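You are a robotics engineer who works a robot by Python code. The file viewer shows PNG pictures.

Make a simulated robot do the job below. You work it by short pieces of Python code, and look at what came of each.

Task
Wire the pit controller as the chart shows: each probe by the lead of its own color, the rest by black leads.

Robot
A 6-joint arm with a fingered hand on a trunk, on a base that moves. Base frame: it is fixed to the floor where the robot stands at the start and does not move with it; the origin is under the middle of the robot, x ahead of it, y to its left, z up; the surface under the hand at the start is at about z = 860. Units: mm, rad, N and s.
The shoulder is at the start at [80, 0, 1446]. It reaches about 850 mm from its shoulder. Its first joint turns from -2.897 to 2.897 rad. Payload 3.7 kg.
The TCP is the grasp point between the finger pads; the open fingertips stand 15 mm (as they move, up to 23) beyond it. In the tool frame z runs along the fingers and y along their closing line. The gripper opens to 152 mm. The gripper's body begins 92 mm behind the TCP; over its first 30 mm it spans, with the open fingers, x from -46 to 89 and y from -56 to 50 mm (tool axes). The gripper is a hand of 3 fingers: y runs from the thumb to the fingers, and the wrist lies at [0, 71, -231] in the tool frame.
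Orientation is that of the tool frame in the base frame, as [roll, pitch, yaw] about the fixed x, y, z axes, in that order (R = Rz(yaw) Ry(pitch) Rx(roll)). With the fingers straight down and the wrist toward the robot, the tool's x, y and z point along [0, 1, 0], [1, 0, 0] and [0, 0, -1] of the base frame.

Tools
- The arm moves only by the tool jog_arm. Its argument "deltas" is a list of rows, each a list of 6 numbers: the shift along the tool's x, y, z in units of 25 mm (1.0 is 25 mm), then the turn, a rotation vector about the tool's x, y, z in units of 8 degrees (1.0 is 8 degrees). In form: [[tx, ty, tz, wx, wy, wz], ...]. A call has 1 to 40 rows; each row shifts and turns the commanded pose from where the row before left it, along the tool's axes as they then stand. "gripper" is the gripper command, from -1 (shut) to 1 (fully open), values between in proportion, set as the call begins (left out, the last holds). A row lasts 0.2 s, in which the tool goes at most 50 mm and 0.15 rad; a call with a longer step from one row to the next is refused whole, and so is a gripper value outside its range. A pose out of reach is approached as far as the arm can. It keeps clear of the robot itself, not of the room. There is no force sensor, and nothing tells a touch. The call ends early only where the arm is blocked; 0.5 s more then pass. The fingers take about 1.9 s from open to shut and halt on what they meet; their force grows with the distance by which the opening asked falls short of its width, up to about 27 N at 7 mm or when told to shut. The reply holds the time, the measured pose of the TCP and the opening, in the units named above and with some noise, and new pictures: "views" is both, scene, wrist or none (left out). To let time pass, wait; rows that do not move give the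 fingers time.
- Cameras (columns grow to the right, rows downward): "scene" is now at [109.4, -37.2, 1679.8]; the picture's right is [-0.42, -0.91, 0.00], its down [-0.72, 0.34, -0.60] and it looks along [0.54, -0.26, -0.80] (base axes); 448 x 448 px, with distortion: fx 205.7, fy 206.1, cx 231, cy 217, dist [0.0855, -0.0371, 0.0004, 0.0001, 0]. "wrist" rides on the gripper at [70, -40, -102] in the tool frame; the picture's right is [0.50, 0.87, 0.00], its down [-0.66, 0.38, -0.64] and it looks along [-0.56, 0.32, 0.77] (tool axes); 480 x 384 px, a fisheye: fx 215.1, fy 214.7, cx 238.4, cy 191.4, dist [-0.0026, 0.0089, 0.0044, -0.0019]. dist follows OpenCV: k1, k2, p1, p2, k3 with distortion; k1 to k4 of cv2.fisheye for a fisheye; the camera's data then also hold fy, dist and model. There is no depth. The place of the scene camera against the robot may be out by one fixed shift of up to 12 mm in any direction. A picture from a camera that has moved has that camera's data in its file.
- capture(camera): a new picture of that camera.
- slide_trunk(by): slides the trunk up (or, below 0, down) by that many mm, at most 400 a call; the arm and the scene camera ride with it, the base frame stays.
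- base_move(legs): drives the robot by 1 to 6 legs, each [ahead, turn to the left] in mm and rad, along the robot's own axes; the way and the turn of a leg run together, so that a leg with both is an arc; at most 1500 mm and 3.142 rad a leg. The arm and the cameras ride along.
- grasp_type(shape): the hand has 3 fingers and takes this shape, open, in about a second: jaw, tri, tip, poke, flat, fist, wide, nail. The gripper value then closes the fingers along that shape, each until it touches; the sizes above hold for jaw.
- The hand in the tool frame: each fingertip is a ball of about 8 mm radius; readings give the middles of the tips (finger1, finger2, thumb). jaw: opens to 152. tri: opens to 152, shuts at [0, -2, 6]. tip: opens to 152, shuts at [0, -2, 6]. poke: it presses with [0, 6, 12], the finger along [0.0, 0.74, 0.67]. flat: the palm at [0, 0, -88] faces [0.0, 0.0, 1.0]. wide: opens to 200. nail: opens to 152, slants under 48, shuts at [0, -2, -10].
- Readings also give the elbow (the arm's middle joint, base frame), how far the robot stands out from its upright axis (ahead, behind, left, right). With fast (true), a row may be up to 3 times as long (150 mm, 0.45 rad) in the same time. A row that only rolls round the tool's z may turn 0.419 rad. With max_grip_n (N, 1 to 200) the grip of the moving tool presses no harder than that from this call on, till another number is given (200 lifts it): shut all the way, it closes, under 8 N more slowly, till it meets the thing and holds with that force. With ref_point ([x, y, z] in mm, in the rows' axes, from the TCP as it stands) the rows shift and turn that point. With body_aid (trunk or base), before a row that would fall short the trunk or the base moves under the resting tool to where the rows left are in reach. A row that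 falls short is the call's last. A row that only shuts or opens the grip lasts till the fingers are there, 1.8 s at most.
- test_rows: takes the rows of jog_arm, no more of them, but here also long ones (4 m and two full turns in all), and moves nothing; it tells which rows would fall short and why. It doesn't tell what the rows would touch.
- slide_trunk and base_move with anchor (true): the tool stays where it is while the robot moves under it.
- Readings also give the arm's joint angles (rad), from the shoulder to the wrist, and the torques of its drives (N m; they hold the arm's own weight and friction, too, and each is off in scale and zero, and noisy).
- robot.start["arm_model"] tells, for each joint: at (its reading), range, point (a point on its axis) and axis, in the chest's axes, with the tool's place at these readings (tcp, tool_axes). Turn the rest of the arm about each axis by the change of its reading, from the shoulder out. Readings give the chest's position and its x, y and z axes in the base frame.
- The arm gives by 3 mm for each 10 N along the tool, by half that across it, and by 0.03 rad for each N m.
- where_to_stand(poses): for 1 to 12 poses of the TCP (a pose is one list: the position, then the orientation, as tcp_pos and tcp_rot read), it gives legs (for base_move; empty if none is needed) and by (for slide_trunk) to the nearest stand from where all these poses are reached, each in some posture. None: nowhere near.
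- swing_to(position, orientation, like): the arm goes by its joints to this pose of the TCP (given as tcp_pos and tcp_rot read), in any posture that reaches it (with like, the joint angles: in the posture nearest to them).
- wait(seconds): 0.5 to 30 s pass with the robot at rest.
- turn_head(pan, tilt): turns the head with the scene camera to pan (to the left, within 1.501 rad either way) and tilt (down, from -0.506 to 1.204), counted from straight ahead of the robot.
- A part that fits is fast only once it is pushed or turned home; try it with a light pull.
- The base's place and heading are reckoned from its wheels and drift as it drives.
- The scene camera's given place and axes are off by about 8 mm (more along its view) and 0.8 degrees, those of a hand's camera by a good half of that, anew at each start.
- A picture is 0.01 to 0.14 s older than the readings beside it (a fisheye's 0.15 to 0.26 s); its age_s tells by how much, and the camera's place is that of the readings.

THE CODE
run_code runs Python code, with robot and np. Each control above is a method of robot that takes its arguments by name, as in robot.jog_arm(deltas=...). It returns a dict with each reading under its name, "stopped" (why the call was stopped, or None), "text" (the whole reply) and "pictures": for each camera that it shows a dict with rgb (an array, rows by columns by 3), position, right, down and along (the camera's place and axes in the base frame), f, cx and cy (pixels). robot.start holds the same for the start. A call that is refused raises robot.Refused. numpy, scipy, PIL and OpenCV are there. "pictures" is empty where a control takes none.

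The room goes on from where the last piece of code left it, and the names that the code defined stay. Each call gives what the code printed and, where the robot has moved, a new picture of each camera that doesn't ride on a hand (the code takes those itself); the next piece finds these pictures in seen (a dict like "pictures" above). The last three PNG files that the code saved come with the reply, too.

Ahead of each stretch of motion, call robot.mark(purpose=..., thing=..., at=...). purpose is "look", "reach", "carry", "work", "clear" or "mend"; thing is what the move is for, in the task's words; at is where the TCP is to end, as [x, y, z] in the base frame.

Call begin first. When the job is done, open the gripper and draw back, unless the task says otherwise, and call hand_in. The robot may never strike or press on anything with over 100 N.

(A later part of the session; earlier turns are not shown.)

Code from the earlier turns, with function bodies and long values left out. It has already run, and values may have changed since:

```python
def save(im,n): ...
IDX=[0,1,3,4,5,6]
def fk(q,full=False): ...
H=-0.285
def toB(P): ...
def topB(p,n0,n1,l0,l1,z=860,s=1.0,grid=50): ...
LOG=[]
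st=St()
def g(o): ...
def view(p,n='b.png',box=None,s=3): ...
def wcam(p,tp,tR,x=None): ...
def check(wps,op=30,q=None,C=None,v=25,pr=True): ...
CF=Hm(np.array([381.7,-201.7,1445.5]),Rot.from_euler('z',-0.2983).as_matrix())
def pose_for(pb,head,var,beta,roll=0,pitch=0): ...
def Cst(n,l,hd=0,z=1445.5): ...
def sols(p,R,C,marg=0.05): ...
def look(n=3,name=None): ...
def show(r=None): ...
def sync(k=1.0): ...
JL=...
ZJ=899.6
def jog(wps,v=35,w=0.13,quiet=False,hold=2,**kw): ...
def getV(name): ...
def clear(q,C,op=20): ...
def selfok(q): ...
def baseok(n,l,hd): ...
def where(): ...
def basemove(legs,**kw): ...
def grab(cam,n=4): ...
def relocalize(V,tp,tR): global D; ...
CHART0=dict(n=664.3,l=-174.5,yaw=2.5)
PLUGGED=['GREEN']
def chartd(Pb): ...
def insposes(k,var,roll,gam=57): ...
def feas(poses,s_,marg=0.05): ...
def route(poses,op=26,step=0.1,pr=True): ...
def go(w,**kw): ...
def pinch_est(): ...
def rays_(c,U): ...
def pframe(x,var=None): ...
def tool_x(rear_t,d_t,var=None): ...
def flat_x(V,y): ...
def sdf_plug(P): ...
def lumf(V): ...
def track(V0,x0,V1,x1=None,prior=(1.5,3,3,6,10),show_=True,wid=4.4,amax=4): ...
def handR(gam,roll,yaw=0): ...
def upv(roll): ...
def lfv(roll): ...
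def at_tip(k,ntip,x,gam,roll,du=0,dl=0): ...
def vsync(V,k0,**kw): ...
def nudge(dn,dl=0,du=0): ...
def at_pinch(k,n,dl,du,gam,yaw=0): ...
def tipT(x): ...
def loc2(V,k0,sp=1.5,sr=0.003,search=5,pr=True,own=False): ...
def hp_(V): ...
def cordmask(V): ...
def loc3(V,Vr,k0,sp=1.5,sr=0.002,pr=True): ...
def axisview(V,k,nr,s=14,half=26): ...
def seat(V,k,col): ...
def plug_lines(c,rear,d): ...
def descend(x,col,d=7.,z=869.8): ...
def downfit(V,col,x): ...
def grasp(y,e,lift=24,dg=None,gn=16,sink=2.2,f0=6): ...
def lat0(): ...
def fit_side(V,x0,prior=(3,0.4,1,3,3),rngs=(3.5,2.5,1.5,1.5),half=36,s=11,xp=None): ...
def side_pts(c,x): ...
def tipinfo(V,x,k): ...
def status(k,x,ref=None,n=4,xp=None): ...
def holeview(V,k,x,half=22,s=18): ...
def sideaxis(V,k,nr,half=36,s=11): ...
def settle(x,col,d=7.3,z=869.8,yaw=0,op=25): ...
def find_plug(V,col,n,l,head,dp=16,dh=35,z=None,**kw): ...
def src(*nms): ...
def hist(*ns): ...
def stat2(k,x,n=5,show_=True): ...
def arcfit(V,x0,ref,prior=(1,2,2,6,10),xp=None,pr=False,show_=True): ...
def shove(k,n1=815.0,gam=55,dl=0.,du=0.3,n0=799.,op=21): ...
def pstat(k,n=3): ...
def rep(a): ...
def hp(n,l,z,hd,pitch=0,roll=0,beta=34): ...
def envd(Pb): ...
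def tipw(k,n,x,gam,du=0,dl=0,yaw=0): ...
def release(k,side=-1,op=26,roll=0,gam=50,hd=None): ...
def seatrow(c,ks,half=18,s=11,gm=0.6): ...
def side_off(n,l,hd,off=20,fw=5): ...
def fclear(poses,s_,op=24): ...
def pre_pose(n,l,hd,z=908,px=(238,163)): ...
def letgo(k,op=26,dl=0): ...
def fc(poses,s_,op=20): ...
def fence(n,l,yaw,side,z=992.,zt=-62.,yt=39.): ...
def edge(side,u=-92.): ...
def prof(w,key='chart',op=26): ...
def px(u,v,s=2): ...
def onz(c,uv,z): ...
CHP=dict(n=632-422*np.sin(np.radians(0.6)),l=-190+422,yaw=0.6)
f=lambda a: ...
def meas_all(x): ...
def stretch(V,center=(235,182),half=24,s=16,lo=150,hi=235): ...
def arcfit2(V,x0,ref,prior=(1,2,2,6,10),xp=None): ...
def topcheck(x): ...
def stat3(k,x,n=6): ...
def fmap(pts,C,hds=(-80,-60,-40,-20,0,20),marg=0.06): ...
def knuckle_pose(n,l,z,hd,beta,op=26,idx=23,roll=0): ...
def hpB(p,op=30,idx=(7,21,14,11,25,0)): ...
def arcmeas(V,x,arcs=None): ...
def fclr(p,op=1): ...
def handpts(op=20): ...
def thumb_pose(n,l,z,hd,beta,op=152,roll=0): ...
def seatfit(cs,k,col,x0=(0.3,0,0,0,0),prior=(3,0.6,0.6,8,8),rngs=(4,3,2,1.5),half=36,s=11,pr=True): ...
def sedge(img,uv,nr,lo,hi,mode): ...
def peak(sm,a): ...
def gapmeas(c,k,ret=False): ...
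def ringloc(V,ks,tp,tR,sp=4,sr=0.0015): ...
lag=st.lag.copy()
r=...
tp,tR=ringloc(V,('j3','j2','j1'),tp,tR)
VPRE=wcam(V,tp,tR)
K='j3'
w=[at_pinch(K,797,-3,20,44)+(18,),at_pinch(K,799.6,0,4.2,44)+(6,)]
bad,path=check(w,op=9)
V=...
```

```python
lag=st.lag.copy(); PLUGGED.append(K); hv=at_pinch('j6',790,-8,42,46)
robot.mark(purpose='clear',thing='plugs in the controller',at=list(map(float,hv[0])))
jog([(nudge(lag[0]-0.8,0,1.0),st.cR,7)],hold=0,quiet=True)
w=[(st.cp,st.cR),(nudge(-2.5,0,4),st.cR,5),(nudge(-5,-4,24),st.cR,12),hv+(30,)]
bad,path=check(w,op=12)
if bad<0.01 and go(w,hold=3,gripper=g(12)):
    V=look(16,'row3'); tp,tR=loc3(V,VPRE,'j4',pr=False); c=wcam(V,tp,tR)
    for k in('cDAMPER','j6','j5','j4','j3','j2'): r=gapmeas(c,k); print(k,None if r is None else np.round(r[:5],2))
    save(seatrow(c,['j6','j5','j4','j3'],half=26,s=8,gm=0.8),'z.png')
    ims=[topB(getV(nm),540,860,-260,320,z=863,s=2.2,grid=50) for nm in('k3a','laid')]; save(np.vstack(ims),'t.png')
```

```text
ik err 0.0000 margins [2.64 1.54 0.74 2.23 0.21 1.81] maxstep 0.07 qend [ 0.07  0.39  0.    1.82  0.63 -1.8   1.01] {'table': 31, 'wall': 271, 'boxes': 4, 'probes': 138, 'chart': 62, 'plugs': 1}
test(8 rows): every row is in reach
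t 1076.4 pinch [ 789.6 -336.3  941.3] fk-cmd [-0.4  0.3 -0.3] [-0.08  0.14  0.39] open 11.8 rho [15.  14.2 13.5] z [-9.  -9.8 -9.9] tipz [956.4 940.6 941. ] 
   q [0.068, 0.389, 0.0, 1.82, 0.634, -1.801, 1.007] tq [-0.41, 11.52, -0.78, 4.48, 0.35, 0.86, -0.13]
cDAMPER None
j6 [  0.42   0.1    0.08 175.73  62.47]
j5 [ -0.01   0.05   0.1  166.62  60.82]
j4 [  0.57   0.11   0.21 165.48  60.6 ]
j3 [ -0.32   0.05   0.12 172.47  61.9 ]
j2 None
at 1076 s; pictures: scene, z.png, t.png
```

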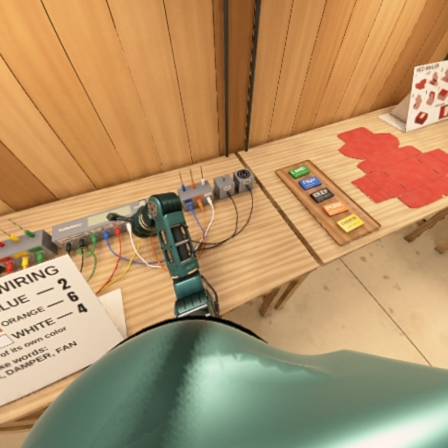

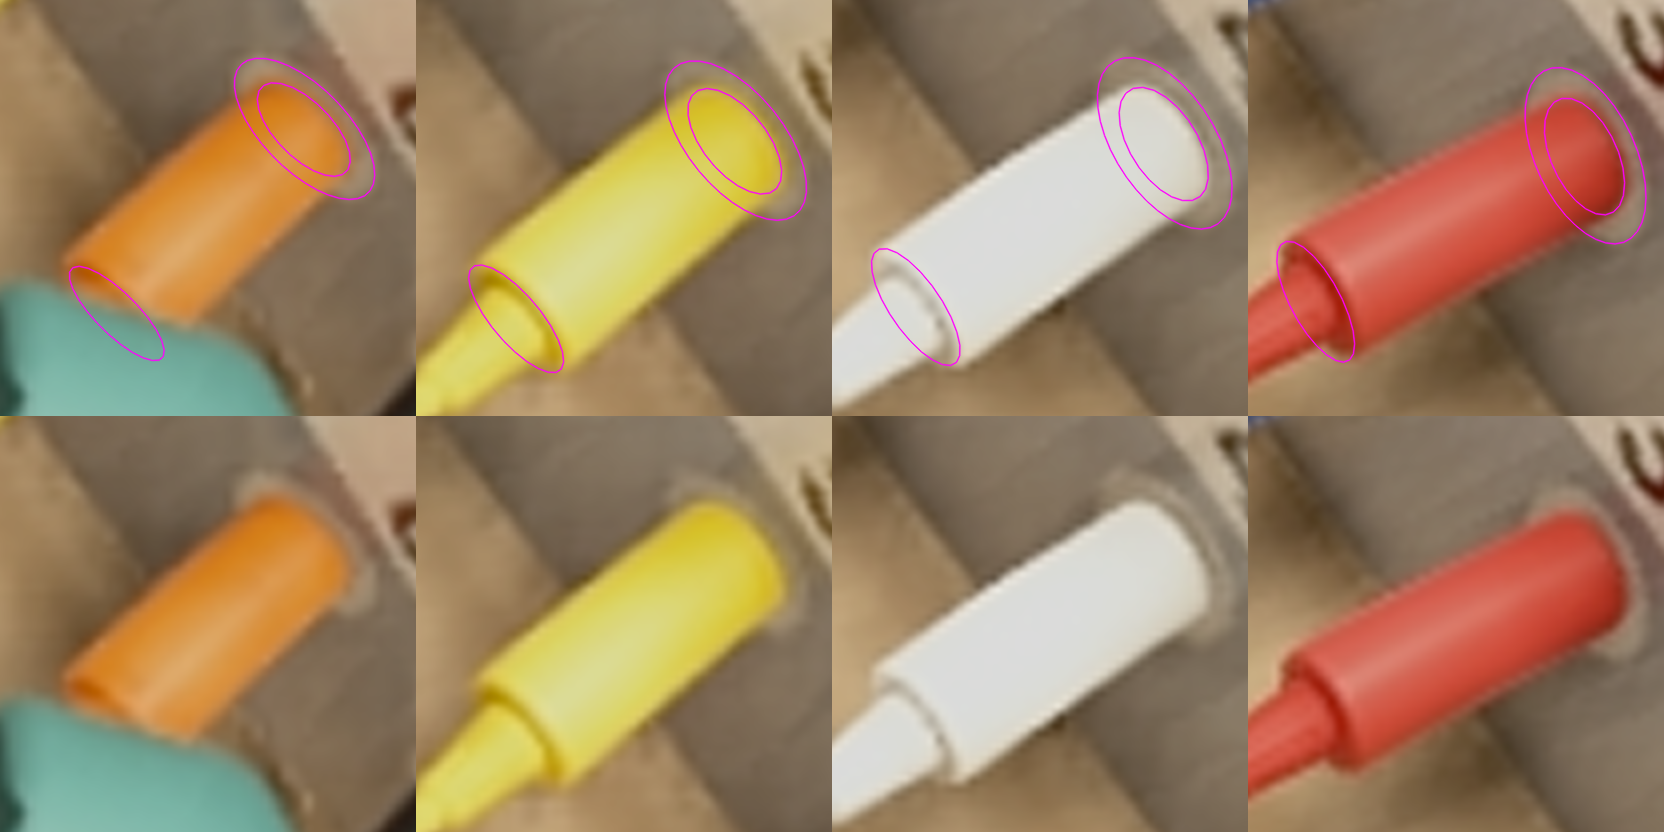

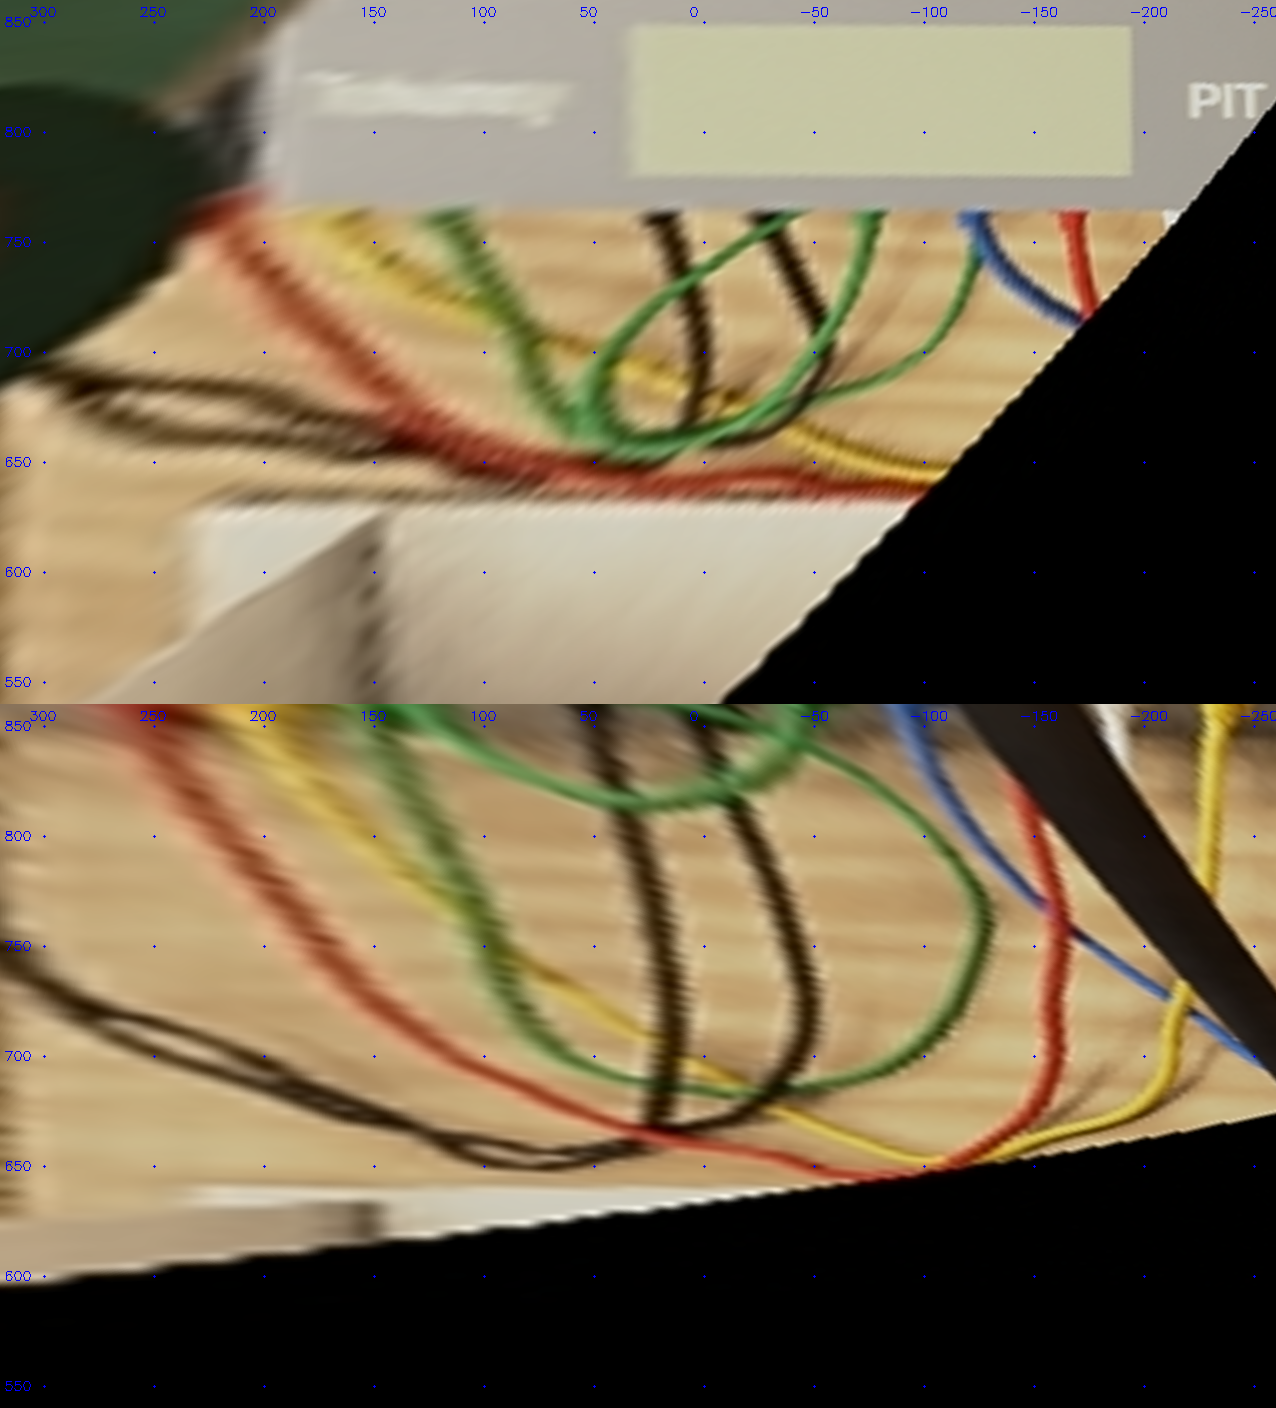

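```python
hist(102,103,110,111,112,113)
VAR='f1'; ROLL=0
def fposes(yaw=5): return [fence(535,275,yaw,-1,1130),fence(536,272,yaw,-1),fence(536,230,yaw,-1),fence(546,120,yaw,-1),fence(556,10,yaw,-1),fence(564,-90,yaw,-1),fence(570,-178,3,-1)]
for hd in(0,20,40):
  for l in(-371,-250,-150,-50,50,150):
    out=[]
    for n in(60,120,190,250,320):
        a=feas(fposes(),(n,l,hd,1300)); out.append((n,None if a is None else round(float(a[2]),2)))
    print(hd,l,out)
```

```text
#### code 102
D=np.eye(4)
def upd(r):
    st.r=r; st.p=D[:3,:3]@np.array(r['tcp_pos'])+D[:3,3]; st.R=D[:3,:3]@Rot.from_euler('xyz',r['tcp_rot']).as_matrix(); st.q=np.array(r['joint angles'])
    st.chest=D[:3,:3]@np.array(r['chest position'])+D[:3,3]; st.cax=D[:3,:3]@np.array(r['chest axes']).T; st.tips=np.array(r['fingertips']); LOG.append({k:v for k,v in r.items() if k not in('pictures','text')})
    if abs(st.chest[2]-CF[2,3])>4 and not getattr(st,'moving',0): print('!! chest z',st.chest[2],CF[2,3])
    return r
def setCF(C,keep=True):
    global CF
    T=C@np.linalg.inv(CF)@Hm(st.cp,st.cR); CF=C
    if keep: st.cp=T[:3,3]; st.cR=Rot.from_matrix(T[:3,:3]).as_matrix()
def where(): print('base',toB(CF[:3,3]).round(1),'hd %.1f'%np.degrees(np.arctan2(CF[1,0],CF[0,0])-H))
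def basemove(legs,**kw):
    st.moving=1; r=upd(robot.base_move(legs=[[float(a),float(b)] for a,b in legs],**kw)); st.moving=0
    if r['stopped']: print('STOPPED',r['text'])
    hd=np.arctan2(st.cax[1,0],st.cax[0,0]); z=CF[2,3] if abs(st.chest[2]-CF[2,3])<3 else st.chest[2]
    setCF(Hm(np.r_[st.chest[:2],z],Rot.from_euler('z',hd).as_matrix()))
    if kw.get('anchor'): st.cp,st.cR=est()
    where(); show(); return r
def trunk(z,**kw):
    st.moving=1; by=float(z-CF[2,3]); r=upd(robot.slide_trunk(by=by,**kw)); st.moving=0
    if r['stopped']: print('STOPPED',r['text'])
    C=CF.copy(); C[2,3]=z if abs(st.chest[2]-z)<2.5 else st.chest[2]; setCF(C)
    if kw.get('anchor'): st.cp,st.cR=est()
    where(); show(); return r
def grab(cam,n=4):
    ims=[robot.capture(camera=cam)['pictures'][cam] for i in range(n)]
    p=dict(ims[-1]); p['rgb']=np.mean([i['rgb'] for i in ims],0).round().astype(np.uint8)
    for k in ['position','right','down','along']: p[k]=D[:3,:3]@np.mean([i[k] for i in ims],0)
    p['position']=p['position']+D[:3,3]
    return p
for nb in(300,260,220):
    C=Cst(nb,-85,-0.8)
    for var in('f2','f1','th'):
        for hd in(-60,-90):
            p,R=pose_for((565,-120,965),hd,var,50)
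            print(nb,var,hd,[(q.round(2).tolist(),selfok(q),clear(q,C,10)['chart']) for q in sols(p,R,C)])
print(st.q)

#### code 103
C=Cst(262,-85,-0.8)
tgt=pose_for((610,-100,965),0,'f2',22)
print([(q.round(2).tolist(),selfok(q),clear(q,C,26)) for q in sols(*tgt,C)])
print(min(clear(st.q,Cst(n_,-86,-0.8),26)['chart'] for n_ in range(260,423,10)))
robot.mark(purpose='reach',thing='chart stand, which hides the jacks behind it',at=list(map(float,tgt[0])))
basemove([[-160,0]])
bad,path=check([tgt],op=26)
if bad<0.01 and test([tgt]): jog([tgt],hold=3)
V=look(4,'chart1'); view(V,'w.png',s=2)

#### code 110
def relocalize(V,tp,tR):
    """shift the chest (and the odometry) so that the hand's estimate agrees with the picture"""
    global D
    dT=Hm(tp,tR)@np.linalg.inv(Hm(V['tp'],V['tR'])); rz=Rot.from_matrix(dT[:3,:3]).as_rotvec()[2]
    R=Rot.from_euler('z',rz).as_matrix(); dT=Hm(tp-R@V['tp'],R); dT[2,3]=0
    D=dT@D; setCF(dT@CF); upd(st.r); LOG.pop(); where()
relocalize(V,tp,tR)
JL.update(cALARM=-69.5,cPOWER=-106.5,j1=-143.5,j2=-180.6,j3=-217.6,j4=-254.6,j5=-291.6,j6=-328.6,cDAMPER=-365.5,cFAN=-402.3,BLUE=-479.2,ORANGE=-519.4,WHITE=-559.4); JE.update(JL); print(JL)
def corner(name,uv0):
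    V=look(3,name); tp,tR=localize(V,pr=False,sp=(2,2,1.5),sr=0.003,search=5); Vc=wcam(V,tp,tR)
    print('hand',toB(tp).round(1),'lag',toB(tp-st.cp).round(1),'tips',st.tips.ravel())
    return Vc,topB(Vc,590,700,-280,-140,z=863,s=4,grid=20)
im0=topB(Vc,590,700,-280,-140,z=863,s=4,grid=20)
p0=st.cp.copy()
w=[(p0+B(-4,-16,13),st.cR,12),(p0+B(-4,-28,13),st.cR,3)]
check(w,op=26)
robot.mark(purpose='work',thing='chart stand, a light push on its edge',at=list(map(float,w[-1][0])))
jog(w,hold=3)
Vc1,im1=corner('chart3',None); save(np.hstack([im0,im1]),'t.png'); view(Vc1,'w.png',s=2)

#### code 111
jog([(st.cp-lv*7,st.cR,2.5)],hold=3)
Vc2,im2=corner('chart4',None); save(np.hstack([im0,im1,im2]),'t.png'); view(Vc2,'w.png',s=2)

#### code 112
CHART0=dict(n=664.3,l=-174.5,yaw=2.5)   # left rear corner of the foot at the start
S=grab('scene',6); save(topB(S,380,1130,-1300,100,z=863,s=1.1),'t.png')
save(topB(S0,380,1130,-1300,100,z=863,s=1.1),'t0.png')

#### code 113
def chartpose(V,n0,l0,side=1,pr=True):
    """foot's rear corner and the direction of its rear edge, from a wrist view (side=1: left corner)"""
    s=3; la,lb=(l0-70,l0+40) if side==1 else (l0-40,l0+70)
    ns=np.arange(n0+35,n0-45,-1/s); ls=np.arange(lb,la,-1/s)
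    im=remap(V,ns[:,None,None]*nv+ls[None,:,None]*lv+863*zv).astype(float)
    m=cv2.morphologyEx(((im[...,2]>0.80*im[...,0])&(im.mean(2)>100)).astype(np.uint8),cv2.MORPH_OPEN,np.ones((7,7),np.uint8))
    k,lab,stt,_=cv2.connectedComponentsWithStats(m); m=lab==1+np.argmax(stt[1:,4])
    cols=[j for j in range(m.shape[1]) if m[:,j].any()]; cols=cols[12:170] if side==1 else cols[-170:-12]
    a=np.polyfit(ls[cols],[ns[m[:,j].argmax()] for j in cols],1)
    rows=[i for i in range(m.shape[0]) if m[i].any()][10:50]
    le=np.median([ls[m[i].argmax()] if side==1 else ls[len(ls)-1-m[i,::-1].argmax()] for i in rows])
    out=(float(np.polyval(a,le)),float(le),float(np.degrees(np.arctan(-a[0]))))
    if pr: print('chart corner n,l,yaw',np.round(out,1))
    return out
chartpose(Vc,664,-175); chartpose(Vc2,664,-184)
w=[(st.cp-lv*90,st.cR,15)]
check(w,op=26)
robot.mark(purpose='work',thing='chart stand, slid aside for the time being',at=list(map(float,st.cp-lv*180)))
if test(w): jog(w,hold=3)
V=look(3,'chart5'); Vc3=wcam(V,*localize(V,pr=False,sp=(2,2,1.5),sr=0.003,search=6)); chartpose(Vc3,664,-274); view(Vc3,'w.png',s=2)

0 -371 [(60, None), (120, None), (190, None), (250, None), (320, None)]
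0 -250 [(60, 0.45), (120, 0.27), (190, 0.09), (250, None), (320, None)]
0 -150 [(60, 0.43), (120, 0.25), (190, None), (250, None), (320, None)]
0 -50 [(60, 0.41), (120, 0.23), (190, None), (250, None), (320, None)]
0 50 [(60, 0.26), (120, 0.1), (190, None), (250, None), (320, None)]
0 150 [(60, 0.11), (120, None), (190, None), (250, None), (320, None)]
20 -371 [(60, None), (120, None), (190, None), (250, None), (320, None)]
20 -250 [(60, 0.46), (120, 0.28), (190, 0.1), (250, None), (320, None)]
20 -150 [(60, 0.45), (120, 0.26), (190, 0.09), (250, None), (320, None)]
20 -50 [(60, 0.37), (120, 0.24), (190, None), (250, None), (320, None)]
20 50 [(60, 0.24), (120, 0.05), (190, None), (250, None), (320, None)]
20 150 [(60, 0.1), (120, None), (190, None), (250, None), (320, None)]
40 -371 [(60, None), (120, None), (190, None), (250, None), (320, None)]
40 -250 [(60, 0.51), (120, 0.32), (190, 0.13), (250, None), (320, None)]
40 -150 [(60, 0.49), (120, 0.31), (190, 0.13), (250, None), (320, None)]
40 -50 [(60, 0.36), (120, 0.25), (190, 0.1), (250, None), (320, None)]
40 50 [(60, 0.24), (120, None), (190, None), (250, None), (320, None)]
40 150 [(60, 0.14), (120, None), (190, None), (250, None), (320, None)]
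at 1076 s; pictures: none, as the robot has not moved
```

```python
def basepath(legs,s0=None,step=0.06):
    n,l=toB(CF[:3,3])[:2] if s0 is None else s0[:2]; h=np.arctan2(CF[1,0],CF[0,0])-H if s0 is None else np.radians(s0[2]); out=[(n,l,np.degrees(h))]
    for a,t in legs:
        m=int(max(abs(a)/25,abs(t)/step,1))
        for i in range(m):
            n+=a/m*np.cos(h+t/m/2); l+=a/m*np.sin(h+t/m/2); h+=t/m; out.append((n,l,np.degrees(h)))
    return out
LEGS=[[-200,-0.6],[0,1.15],[115,0]]; bp=basepath(LEGS); sF=(*bp[-1],1300); print(np.round(sF,1),all(baseok(*b) for b in bp))
C3=Cst(*sF); a=feas(fposes(),sF); print([q[IDX].round(2).tolist() for q in a[0]],a[1:])
for z in(1210,1240,1270):
    p=fence(545,285,5,-1,z); so=[q for q in sols(*p,C3,0.06) if selfok(q)]
    for q in so:
        T=CF@fk(q); print(z,q[IDX].round(2),toB(T[:3,3]).round(),'min on base path',min((min(clear(q,Cst(*b,1300),26).items(),key=lambda kv:kv[1]) for b in bp),key=lambda kv:kv[1]))
_C=dict(CHP); CHP=dict(CHART0)
for k in('YELLOW','RED','POWER','ALARM'):
    print(k,[ (r_,fc([pose_for((n_,JL[k],ZJ+dz),0,'f1',44,r_) for n_,dz in((795,30),(803,3))],sF,10)) for r_ in(0,)])
CHP=_C
print(np.round([min(toB(np.array(r['chest position']))[0] for r in LOG if 'chest position' in r)]))
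```

```text
[  99.1 -253.9   31.6 1300. ] True
[[-0.55, 0.79, 1.43, -0.26, -1.07, 2.15], [-0.54, 0.64, 1.17, -0.36, -0.68, 2.3], [-0.5, 0.52, 1.4, -0.26, -0.76, 2.2], [-0.33, 0.27, 1.8, -0.03, -0.9, 1.96], [-0.07, 0.09, 2.06, 0.26, -0.99, 1.69], [0.26, -0.02, 2.18, 0.58, -1.12, 1.42], [0.57, -0.04, 2.21, 0.8, -1.27, 1.23]] (99.36400794443713, np.float64(0.36040174140774406), np.float64(0.677962814282068))
1210 [-0.54  0.96  1.39 -0.23 -1.2   2.1 ] [ 917. -135. 1179.] min on base path ('chart', -2)
1240 [-0.54  1.02  1.39 -0.23 -1.25  2.09] [ 917. -135. 1209.] min on base path ('chart', 11)
1270 [-0.54  1.09  1.38 -0.22 -1.3   2.08] [ 917. -135. 1239.] min on base path ('chart', 25)
YELLOW [(0, ([0.18, 0.89, 0.73, 0.47, -1.11, 1.08], 0.69, {'boxes': 2, 'chart': 87}))]
RED [(0, ([0.11, 1.02, 0.45, 0.48, -0.95, 1.07], 0.41, {'boxes': 2, 'chart': 118}))]
POWER [(0, None)]
ALARM [(0, None)]
[-0.]
at 1076 s; pictures: none, as the robot has not moved
```

```python
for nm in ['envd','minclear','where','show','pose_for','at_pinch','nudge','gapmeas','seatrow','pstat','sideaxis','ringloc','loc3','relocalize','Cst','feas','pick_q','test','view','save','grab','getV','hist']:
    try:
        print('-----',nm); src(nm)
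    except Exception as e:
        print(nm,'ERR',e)
where(); show(); print(st.q.round(2)); print(CHP,CHART0)
```

```text
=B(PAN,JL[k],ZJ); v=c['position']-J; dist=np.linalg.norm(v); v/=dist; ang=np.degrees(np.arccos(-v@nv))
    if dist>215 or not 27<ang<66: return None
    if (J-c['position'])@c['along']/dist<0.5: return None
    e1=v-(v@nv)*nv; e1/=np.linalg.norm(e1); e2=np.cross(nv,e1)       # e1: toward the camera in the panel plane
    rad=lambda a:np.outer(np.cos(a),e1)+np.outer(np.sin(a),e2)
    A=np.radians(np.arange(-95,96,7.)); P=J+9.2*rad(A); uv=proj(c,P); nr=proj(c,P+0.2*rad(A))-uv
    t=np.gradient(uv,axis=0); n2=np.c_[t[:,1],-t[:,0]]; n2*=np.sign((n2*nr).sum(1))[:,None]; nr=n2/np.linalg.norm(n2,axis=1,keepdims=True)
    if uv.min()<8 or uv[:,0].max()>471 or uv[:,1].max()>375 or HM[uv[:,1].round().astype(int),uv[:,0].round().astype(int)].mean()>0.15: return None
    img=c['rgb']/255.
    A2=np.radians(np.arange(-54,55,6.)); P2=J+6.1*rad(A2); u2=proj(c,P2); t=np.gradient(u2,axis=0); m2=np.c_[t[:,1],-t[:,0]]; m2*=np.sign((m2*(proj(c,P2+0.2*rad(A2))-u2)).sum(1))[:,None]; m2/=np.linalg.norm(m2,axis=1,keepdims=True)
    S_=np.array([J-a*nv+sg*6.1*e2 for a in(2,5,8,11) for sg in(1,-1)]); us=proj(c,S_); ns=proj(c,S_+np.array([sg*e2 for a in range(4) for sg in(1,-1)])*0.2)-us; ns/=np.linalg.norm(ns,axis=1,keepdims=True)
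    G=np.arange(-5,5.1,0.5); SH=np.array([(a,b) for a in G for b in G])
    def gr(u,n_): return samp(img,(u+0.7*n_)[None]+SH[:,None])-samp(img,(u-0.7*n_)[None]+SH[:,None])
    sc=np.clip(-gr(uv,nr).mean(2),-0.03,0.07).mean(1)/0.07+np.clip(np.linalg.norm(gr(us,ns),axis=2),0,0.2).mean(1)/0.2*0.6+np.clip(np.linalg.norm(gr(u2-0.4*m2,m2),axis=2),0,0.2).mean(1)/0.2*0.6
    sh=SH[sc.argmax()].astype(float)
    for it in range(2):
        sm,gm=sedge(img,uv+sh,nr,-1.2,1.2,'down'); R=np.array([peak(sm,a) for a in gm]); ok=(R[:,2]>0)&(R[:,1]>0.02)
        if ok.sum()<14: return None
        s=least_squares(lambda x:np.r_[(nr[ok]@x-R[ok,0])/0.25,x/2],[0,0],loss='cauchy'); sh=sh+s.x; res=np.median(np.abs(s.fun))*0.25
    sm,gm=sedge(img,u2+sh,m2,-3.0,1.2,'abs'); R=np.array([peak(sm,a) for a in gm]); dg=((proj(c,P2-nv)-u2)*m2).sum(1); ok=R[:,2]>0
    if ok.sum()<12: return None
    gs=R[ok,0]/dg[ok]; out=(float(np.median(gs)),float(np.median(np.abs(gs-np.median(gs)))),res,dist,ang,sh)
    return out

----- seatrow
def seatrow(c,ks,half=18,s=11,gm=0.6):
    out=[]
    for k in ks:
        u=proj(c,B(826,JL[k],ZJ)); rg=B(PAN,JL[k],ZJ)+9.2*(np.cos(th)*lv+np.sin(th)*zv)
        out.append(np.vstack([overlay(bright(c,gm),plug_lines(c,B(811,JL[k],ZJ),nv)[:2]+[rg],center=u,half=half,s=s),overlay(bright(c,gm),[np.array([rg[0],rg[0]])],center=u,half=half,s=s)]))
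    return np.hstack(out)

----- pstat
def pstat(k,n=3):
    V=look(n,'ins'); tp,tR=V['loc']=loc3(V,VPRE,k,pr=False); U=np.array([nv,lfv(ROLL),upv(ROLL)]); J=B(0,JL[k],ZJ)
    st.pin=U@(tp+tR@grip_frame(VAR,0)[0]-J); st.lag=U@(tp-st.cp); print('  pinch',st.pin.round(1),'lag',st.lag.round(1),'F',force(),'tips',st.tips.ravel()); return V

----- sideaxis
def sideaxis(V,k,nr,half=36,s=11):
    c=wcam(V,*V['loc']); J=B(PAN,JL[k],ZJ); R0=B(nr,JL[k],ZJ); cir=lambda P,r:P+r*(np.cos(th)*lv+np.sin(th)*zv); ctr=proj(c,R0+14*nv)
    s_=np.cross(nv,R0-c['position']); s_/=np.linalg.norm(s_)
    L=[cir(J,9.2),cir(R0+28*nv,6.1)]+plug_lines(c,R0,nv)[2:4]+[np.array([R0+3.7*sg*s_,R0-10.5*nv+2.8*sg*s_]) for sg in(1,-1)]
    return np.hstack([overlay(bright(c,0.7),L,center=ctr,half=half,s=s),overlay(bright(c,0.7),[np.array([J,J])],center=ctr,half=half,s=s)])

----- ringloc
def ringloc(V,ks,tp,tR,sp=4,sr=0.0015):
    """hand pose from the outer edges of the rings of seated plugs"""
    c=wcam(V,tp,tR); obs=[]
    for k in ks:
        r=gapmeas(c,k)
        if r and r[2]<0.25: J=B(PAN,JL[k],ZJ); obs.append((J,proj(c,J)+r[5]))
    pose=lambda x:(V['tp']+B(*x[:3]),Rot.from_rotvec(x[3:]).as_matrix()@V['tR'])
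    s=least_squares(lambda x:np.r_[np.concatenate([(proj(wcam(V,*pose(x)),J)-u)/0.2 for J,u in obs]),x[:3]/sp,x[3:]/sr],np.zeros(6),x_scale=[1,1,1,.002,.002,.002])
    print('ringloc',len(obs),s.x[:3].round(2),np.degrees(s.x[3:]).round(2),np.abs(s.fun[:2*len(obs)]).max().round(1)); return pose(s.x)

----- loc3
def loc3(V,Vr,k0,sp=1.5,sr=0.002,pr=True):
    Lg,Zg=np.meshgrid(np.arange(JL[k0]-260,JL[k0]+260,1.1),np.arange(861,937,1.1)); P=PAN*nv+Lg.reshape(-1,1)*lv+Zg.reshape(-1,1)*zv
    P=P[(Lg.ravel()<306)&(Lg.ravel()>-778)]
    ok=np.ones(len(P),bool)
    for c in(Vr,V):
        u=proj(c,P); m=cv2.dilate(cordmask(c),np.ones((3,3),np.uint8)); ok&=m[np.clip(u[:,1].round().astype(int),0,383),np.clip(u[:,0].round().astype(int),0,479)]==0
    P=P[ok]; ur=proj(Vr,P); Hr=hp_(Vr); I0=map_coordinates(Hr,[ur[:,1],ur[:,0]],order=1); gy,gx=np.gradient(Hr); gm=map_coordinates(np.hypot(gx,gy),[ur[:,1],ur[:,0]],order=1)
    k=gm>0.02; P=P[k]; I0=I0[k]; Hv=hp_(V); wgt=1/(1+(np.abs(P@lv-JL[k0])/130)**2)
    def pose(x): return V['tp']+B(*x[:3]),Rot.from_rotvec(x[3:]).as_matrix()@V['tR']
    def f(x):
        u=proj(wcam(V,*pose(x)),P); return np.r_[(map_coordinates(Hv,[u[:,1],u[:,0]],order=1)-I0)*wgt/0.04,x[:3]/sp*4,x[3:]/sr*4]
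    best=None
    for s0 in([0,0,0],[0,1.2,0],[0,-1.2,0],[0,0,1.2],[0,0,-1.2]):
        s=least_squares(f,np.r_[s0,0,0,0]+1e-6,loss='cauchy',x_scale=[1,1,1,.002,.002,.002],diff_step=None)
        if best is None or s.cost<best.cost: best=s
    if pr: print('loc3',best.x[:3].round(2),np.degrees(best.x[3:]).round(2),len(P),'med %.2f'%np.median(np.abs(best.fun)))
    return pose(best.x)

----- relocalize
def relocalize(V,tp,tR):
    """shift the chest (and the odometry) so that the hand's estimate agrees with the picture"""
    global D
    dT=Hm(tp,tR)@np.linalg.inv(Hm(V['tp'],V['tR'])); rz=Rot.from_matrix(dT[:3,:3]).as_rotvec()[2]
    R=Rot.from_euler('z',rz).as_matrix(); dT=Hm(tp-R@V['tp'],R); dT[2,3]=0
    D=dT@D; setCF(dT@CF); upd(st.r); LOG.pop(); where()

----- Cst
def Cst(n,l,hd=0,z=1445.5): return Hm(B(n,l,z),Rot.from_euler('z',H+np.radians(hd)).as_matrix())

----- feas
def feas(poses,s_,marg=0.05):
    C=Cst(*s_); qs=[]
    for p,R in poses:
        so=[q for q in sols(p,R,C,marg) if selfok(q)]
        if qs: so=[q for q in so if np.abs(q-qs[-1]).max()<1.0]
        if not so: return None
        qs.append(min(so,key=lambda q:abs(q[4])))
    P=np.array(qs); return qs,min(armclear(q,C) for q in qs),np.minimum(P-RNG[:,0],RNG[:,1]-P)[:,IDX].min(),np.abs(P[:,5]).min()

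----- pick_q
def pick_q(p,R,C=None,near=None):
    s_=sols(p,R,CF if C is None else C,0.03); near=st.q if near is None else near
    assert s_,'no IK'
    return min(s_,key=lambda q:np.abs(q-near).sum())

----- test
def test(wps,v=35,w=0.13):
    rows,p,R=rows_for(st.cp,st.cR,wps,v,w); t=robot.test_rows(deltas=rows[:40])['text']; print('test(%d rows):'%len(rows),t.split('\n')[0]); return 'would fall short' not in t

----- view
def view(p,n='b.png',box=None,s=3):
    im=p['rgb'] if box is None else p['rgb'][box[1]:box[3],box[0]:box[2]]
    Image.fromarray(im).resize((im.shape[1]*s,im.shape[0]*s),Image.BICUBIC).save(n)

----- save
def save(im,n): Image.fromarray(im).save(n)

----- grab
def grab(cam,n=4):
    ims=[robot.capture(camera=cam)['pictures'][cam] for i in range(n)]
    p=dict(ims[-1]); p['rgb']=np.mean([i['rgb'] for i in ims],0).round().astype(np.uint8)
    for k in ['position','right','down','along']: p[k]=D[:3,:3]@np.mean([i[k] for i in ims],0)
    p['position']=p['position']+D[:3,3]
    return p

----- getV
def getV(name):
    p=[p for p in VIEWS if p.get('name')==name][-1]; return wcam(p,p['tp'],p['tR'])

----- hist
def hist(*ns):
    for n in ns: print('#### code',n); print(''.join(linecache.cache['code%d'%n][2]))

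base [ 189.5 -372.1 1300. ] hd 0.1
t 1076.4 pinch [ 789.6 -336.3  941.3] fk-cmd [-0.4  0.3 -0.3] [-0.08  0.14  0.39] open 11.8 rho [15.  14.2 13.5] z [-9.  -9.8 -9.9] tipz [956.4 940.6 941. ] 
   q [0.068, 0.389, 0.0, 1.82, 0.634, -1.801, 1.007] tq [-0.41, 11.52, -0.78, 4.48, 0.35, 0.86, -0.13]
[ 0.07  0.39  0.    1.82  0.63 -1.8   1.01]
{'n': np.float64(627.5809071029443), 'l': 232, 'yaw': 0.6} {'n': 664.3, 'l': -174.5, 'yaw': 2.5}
at 1076 s; pictures: none, as the robot has not moved
```

```python
p=grab('scene',4)
from PIL import Image
Image.fromarray(np.clip(p['rgb'],0,255).astype(np.uint8)).resize((1000,1000),Image.LANCZOS).save('sc.png')
im=topB(p,420,1110,-830,350,860,1.0)
Image.fromarray(np.clip(im,0,255).astype(np.uint8)).save('top.png')
```

```text
at 1076 s; pictures: sc.png, top.png
```

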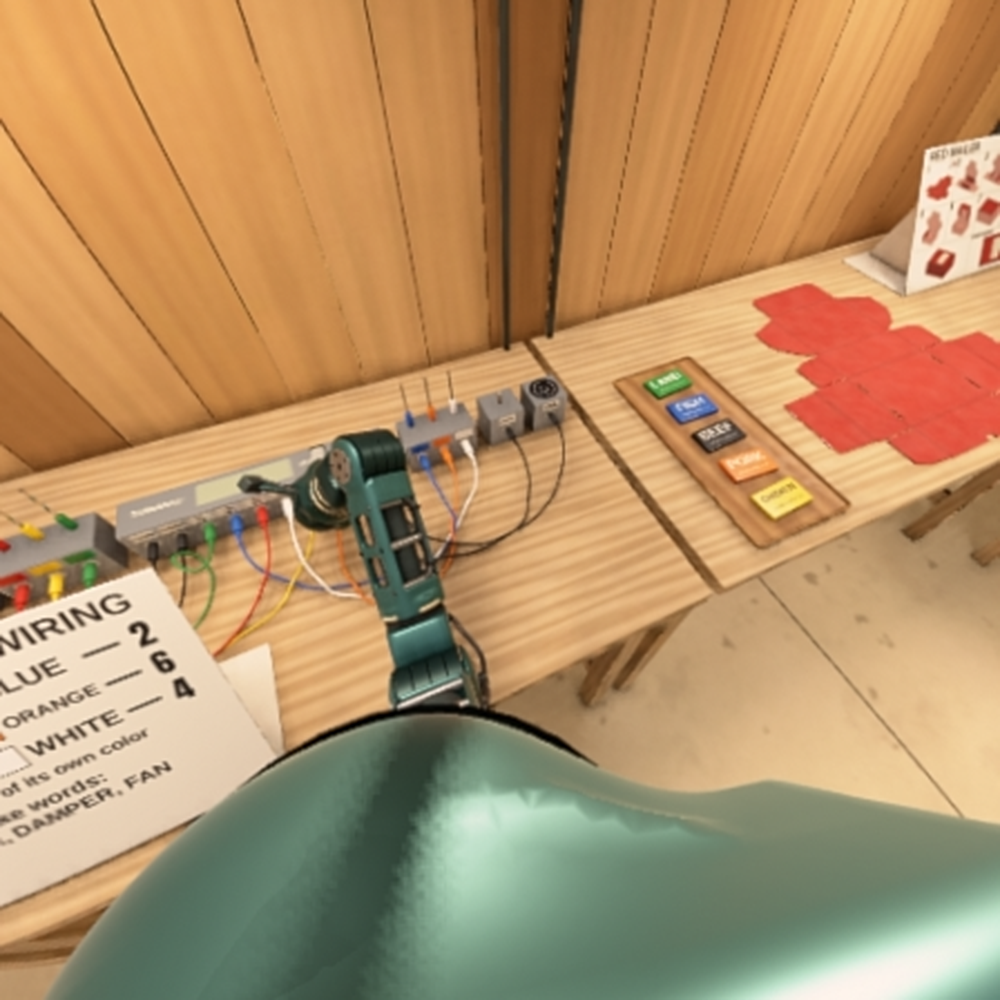

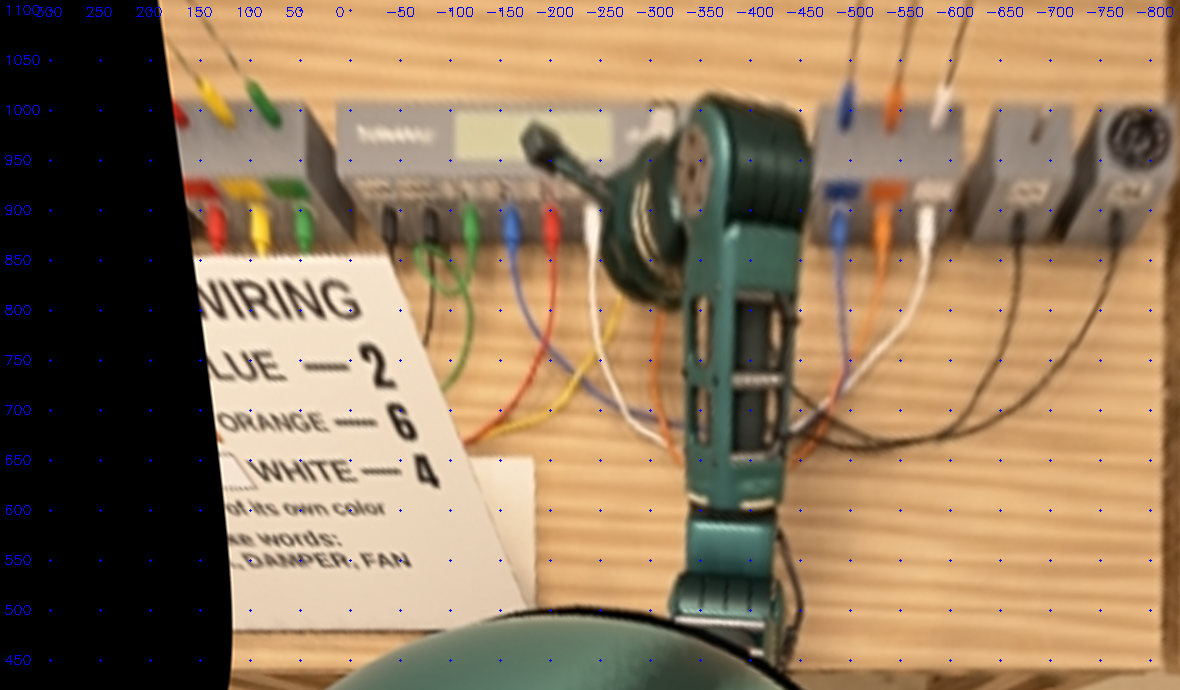

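```python
import linecache
ks=sorted(int(k[4:]) for k in linecache.cache if k.startswith('code') and k[4:].isdigit())
hit=[k for k in ks if 'fence(' in ''.join(linecache.cache['code%d'%k][2]) or 'fposes(' in ''.join(linecache.cache['code%d'%k][2])]
VAR='f1'; ROLL=0
LEGS=[[-200,-0.6],[0,1.15],[115,0]]; bp=basepath(LEGS); sF=(*bp[-1],1300); C3=Cst(*sF); print(np.round(sF,1))
best=[]
for n_,z in((545,1270),(545,1300),(545,1330),(520,1300),(570,1300)):
    p=fence(n_,285,5,-1,z); so=[q for q in sols(*p,C3,0.06) if selfok(q)]
    for q in so:
        T=CF@fk(q); m=min((min(clear(q,Cst(*b,1300),26).items(),key=lambda kv:kv[1]) for b in bp),key=lambda kv:kv[1])
        print(n_,z,q[IDX].round(2),toB(T[:3,3]).round(),'min on base path',m)
        best.append((n_,z,q,T))
print(st.q[IDX].round(2))
a=feas(fposes(),sF); print([q[IDX].round(2).tolist() for q in a[0]],a[1:])
```

```text
[  99.1 -253.9   31.6 1300. ]
545 1270 [-0.54  1.09  1.38 -0.22 -1.3   2.08] [ 917. -135. 1239.] min on base path ('chart', 25)
545 1300 [-0.54  1.16  1.35 -0.22 -1.34  2.07] [ 917. -135. 1269.] min on base path ('chart', 37)
545 1330 [-0.54  1.23  1.31 -0.22 -1.38  2.06] [ 917. -135. 1299.] min on base path ('chart', 52)
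520 1300 [-0.58  1.13  1.42 -0.26 -1.39  2.08] [ 895. -122. 1269.] min on base path ('chart', 39)
570 1300 [-0.5   1.18  1.27 -0.18 -1.29  2.05] [ 938. -148. 1269.] min on base path ('chart', 40)
[ 0.07  0.39  1.82  0.63 -1.8   1.01]
[[-0.55, 0.79, 1.43, -0.26, -1.07, 2.15], [-0.54, 0.64, 1.17, -0.36, -0.68, 2.3], [-0.5, 0.52, 1.4, -0.26, -0.76, 2.2], [-0.33, 0.27, 1.8, -0.03, -0.9, 1.96], [-0.07, 0.09, 2.06, 0.26, -0.99, 1.69], [0.26, -0.02, 2.18, 0.58, -1.12, 1.42], [0.57, -0.04, 2.21, 0.8, -1.27, 1.23]] (99.36400794443713, np.float64(0.36040174140774406), np.float64(0.677962814282068))
at 1076 s; pictures: none, as the robot has not moved
```

```python
n_,z,qc,T=best[2]
w,cl=route([(T[:3,3],T[:3,:3])],op=26)
print(prof(w)); print([tuple(toB(p).round().astype(int).tolist()) for p,R,_ in w[::2]])
if min(cl.values())>12:
    robot.mark(purpose='reach',thing='left edge of the chart stand',at=list(map(float,fence(536,272,5,-1)[0])))
    if go(w,hold=1,gripper=g(26)):
        print(np.abs(st.q-qc).max().round(2))
        print(min((min(clear(st.q,Cst(*b,1300),26).items(),key=lambda kv:kv[1]) for b in bp),key=lambda kv:kv[1]))
        V=look(3,'carry'); view(V,'w.png',s=2)
```

```text
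rows 13 qend [-0.54  1.23  0.    1.31 -0.22 -1.38  2.06] {'table': 82, 'wall': 168, 'boxes': 28, 'probes': 125, 'chart': 18, 'plugs': 38} selfok True
[137, 124, 110, 94, 77, 60, 41, 27, 18, 18, 26, 36, 52]
[(824, -331, 957), (862, -314, 998), (893, -289, 1048), (915, -256, 1104), (926, -218, 1166), (926, -177, 1231), (917, -135, 1299)]
test(13 rows): every row is in reach
t 1079.7 pinch [ 905.6 -125.6 1298.2] fk-cmd [-2.3  0.9 -0.5] [-0.34 -0.12  0.03] open 24.6 rho [21.1 22.4 20.7] z [-8.6 -9.2 -9.5] tipz [1318.4 1286.4 1303. ] 
   q [-0.545, 1.222, 0.0, 1.323, -0.227, -1.382, 2.056] tq [0.11, 17.73, -0.84, 4.35, -0.1, 1.25, -0.23]
0.01
('chart', 51)
at 1080 s; pictures: scene, w.png
```

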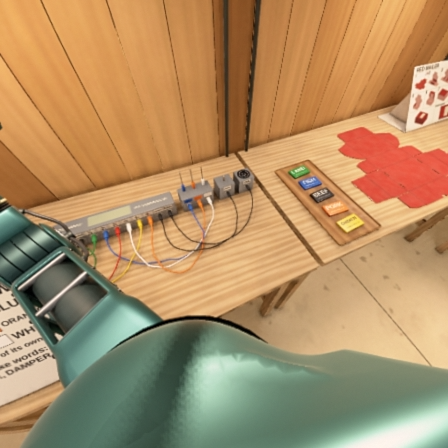

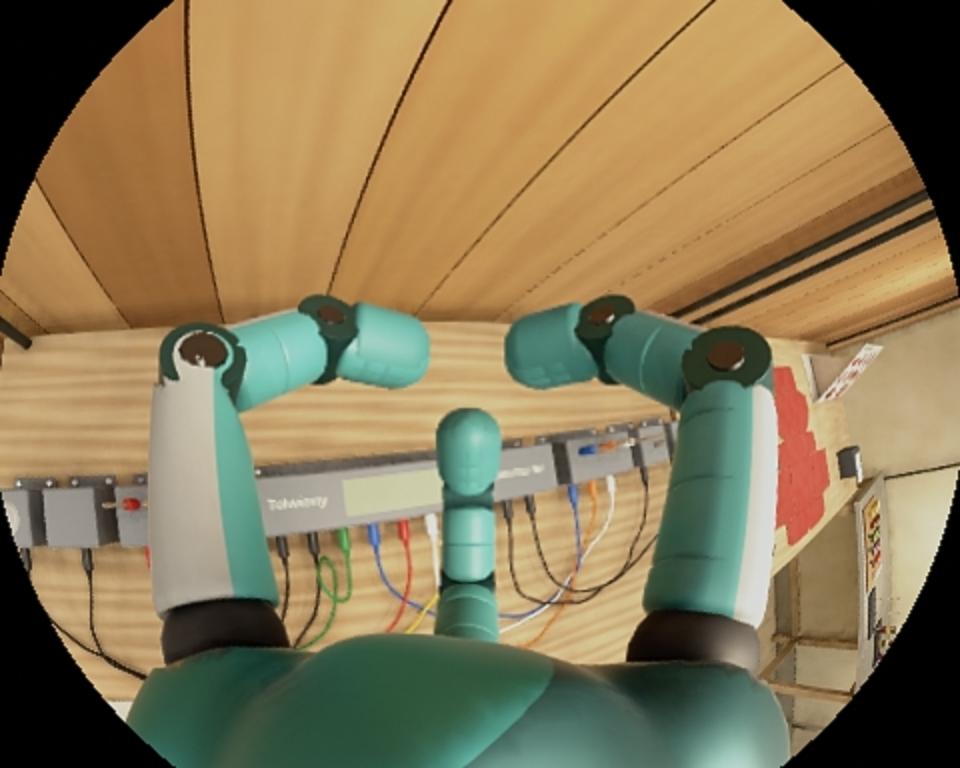

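```python
SPRE=grab('scene',8); save(topB(SPRE,540,960,-830,-60,z=863,s=1.5),'t0.png')
r=basemove(LEGS)
print(min(clear(st.q,CF,26).items(),key=lambda kv:kv[1]))
V=look(4,'chartL0'); view(V,'w.png',s=2)
save(topB(V,420,960,-100,400,z=863,s=1.8),'t.png')
```

```text
base [  93.2 -253.1 1300. ] hd 32.4
t 1086.0 pinch [ 568.   337.3 1298.9] fk-cmd [-1.5 -0.8  0.1] [ 0.04 -0.22  0.01] open 24.6 rho [21.1 22.4 20.7] z [-8.6 -9.2 -9.5] tipz [1319.  1287.  1303.7] 
   q [-0.543, 1.222, 0.0, 1.325, -0.225, -1.381, 2.059] tq [-0.21, 18.32, -0.66, 4.19, -0.14, 1.14, -0.24]
('chart', 168)
at 1086 s; pictures: scene, t0.png, w.png, t.png
```

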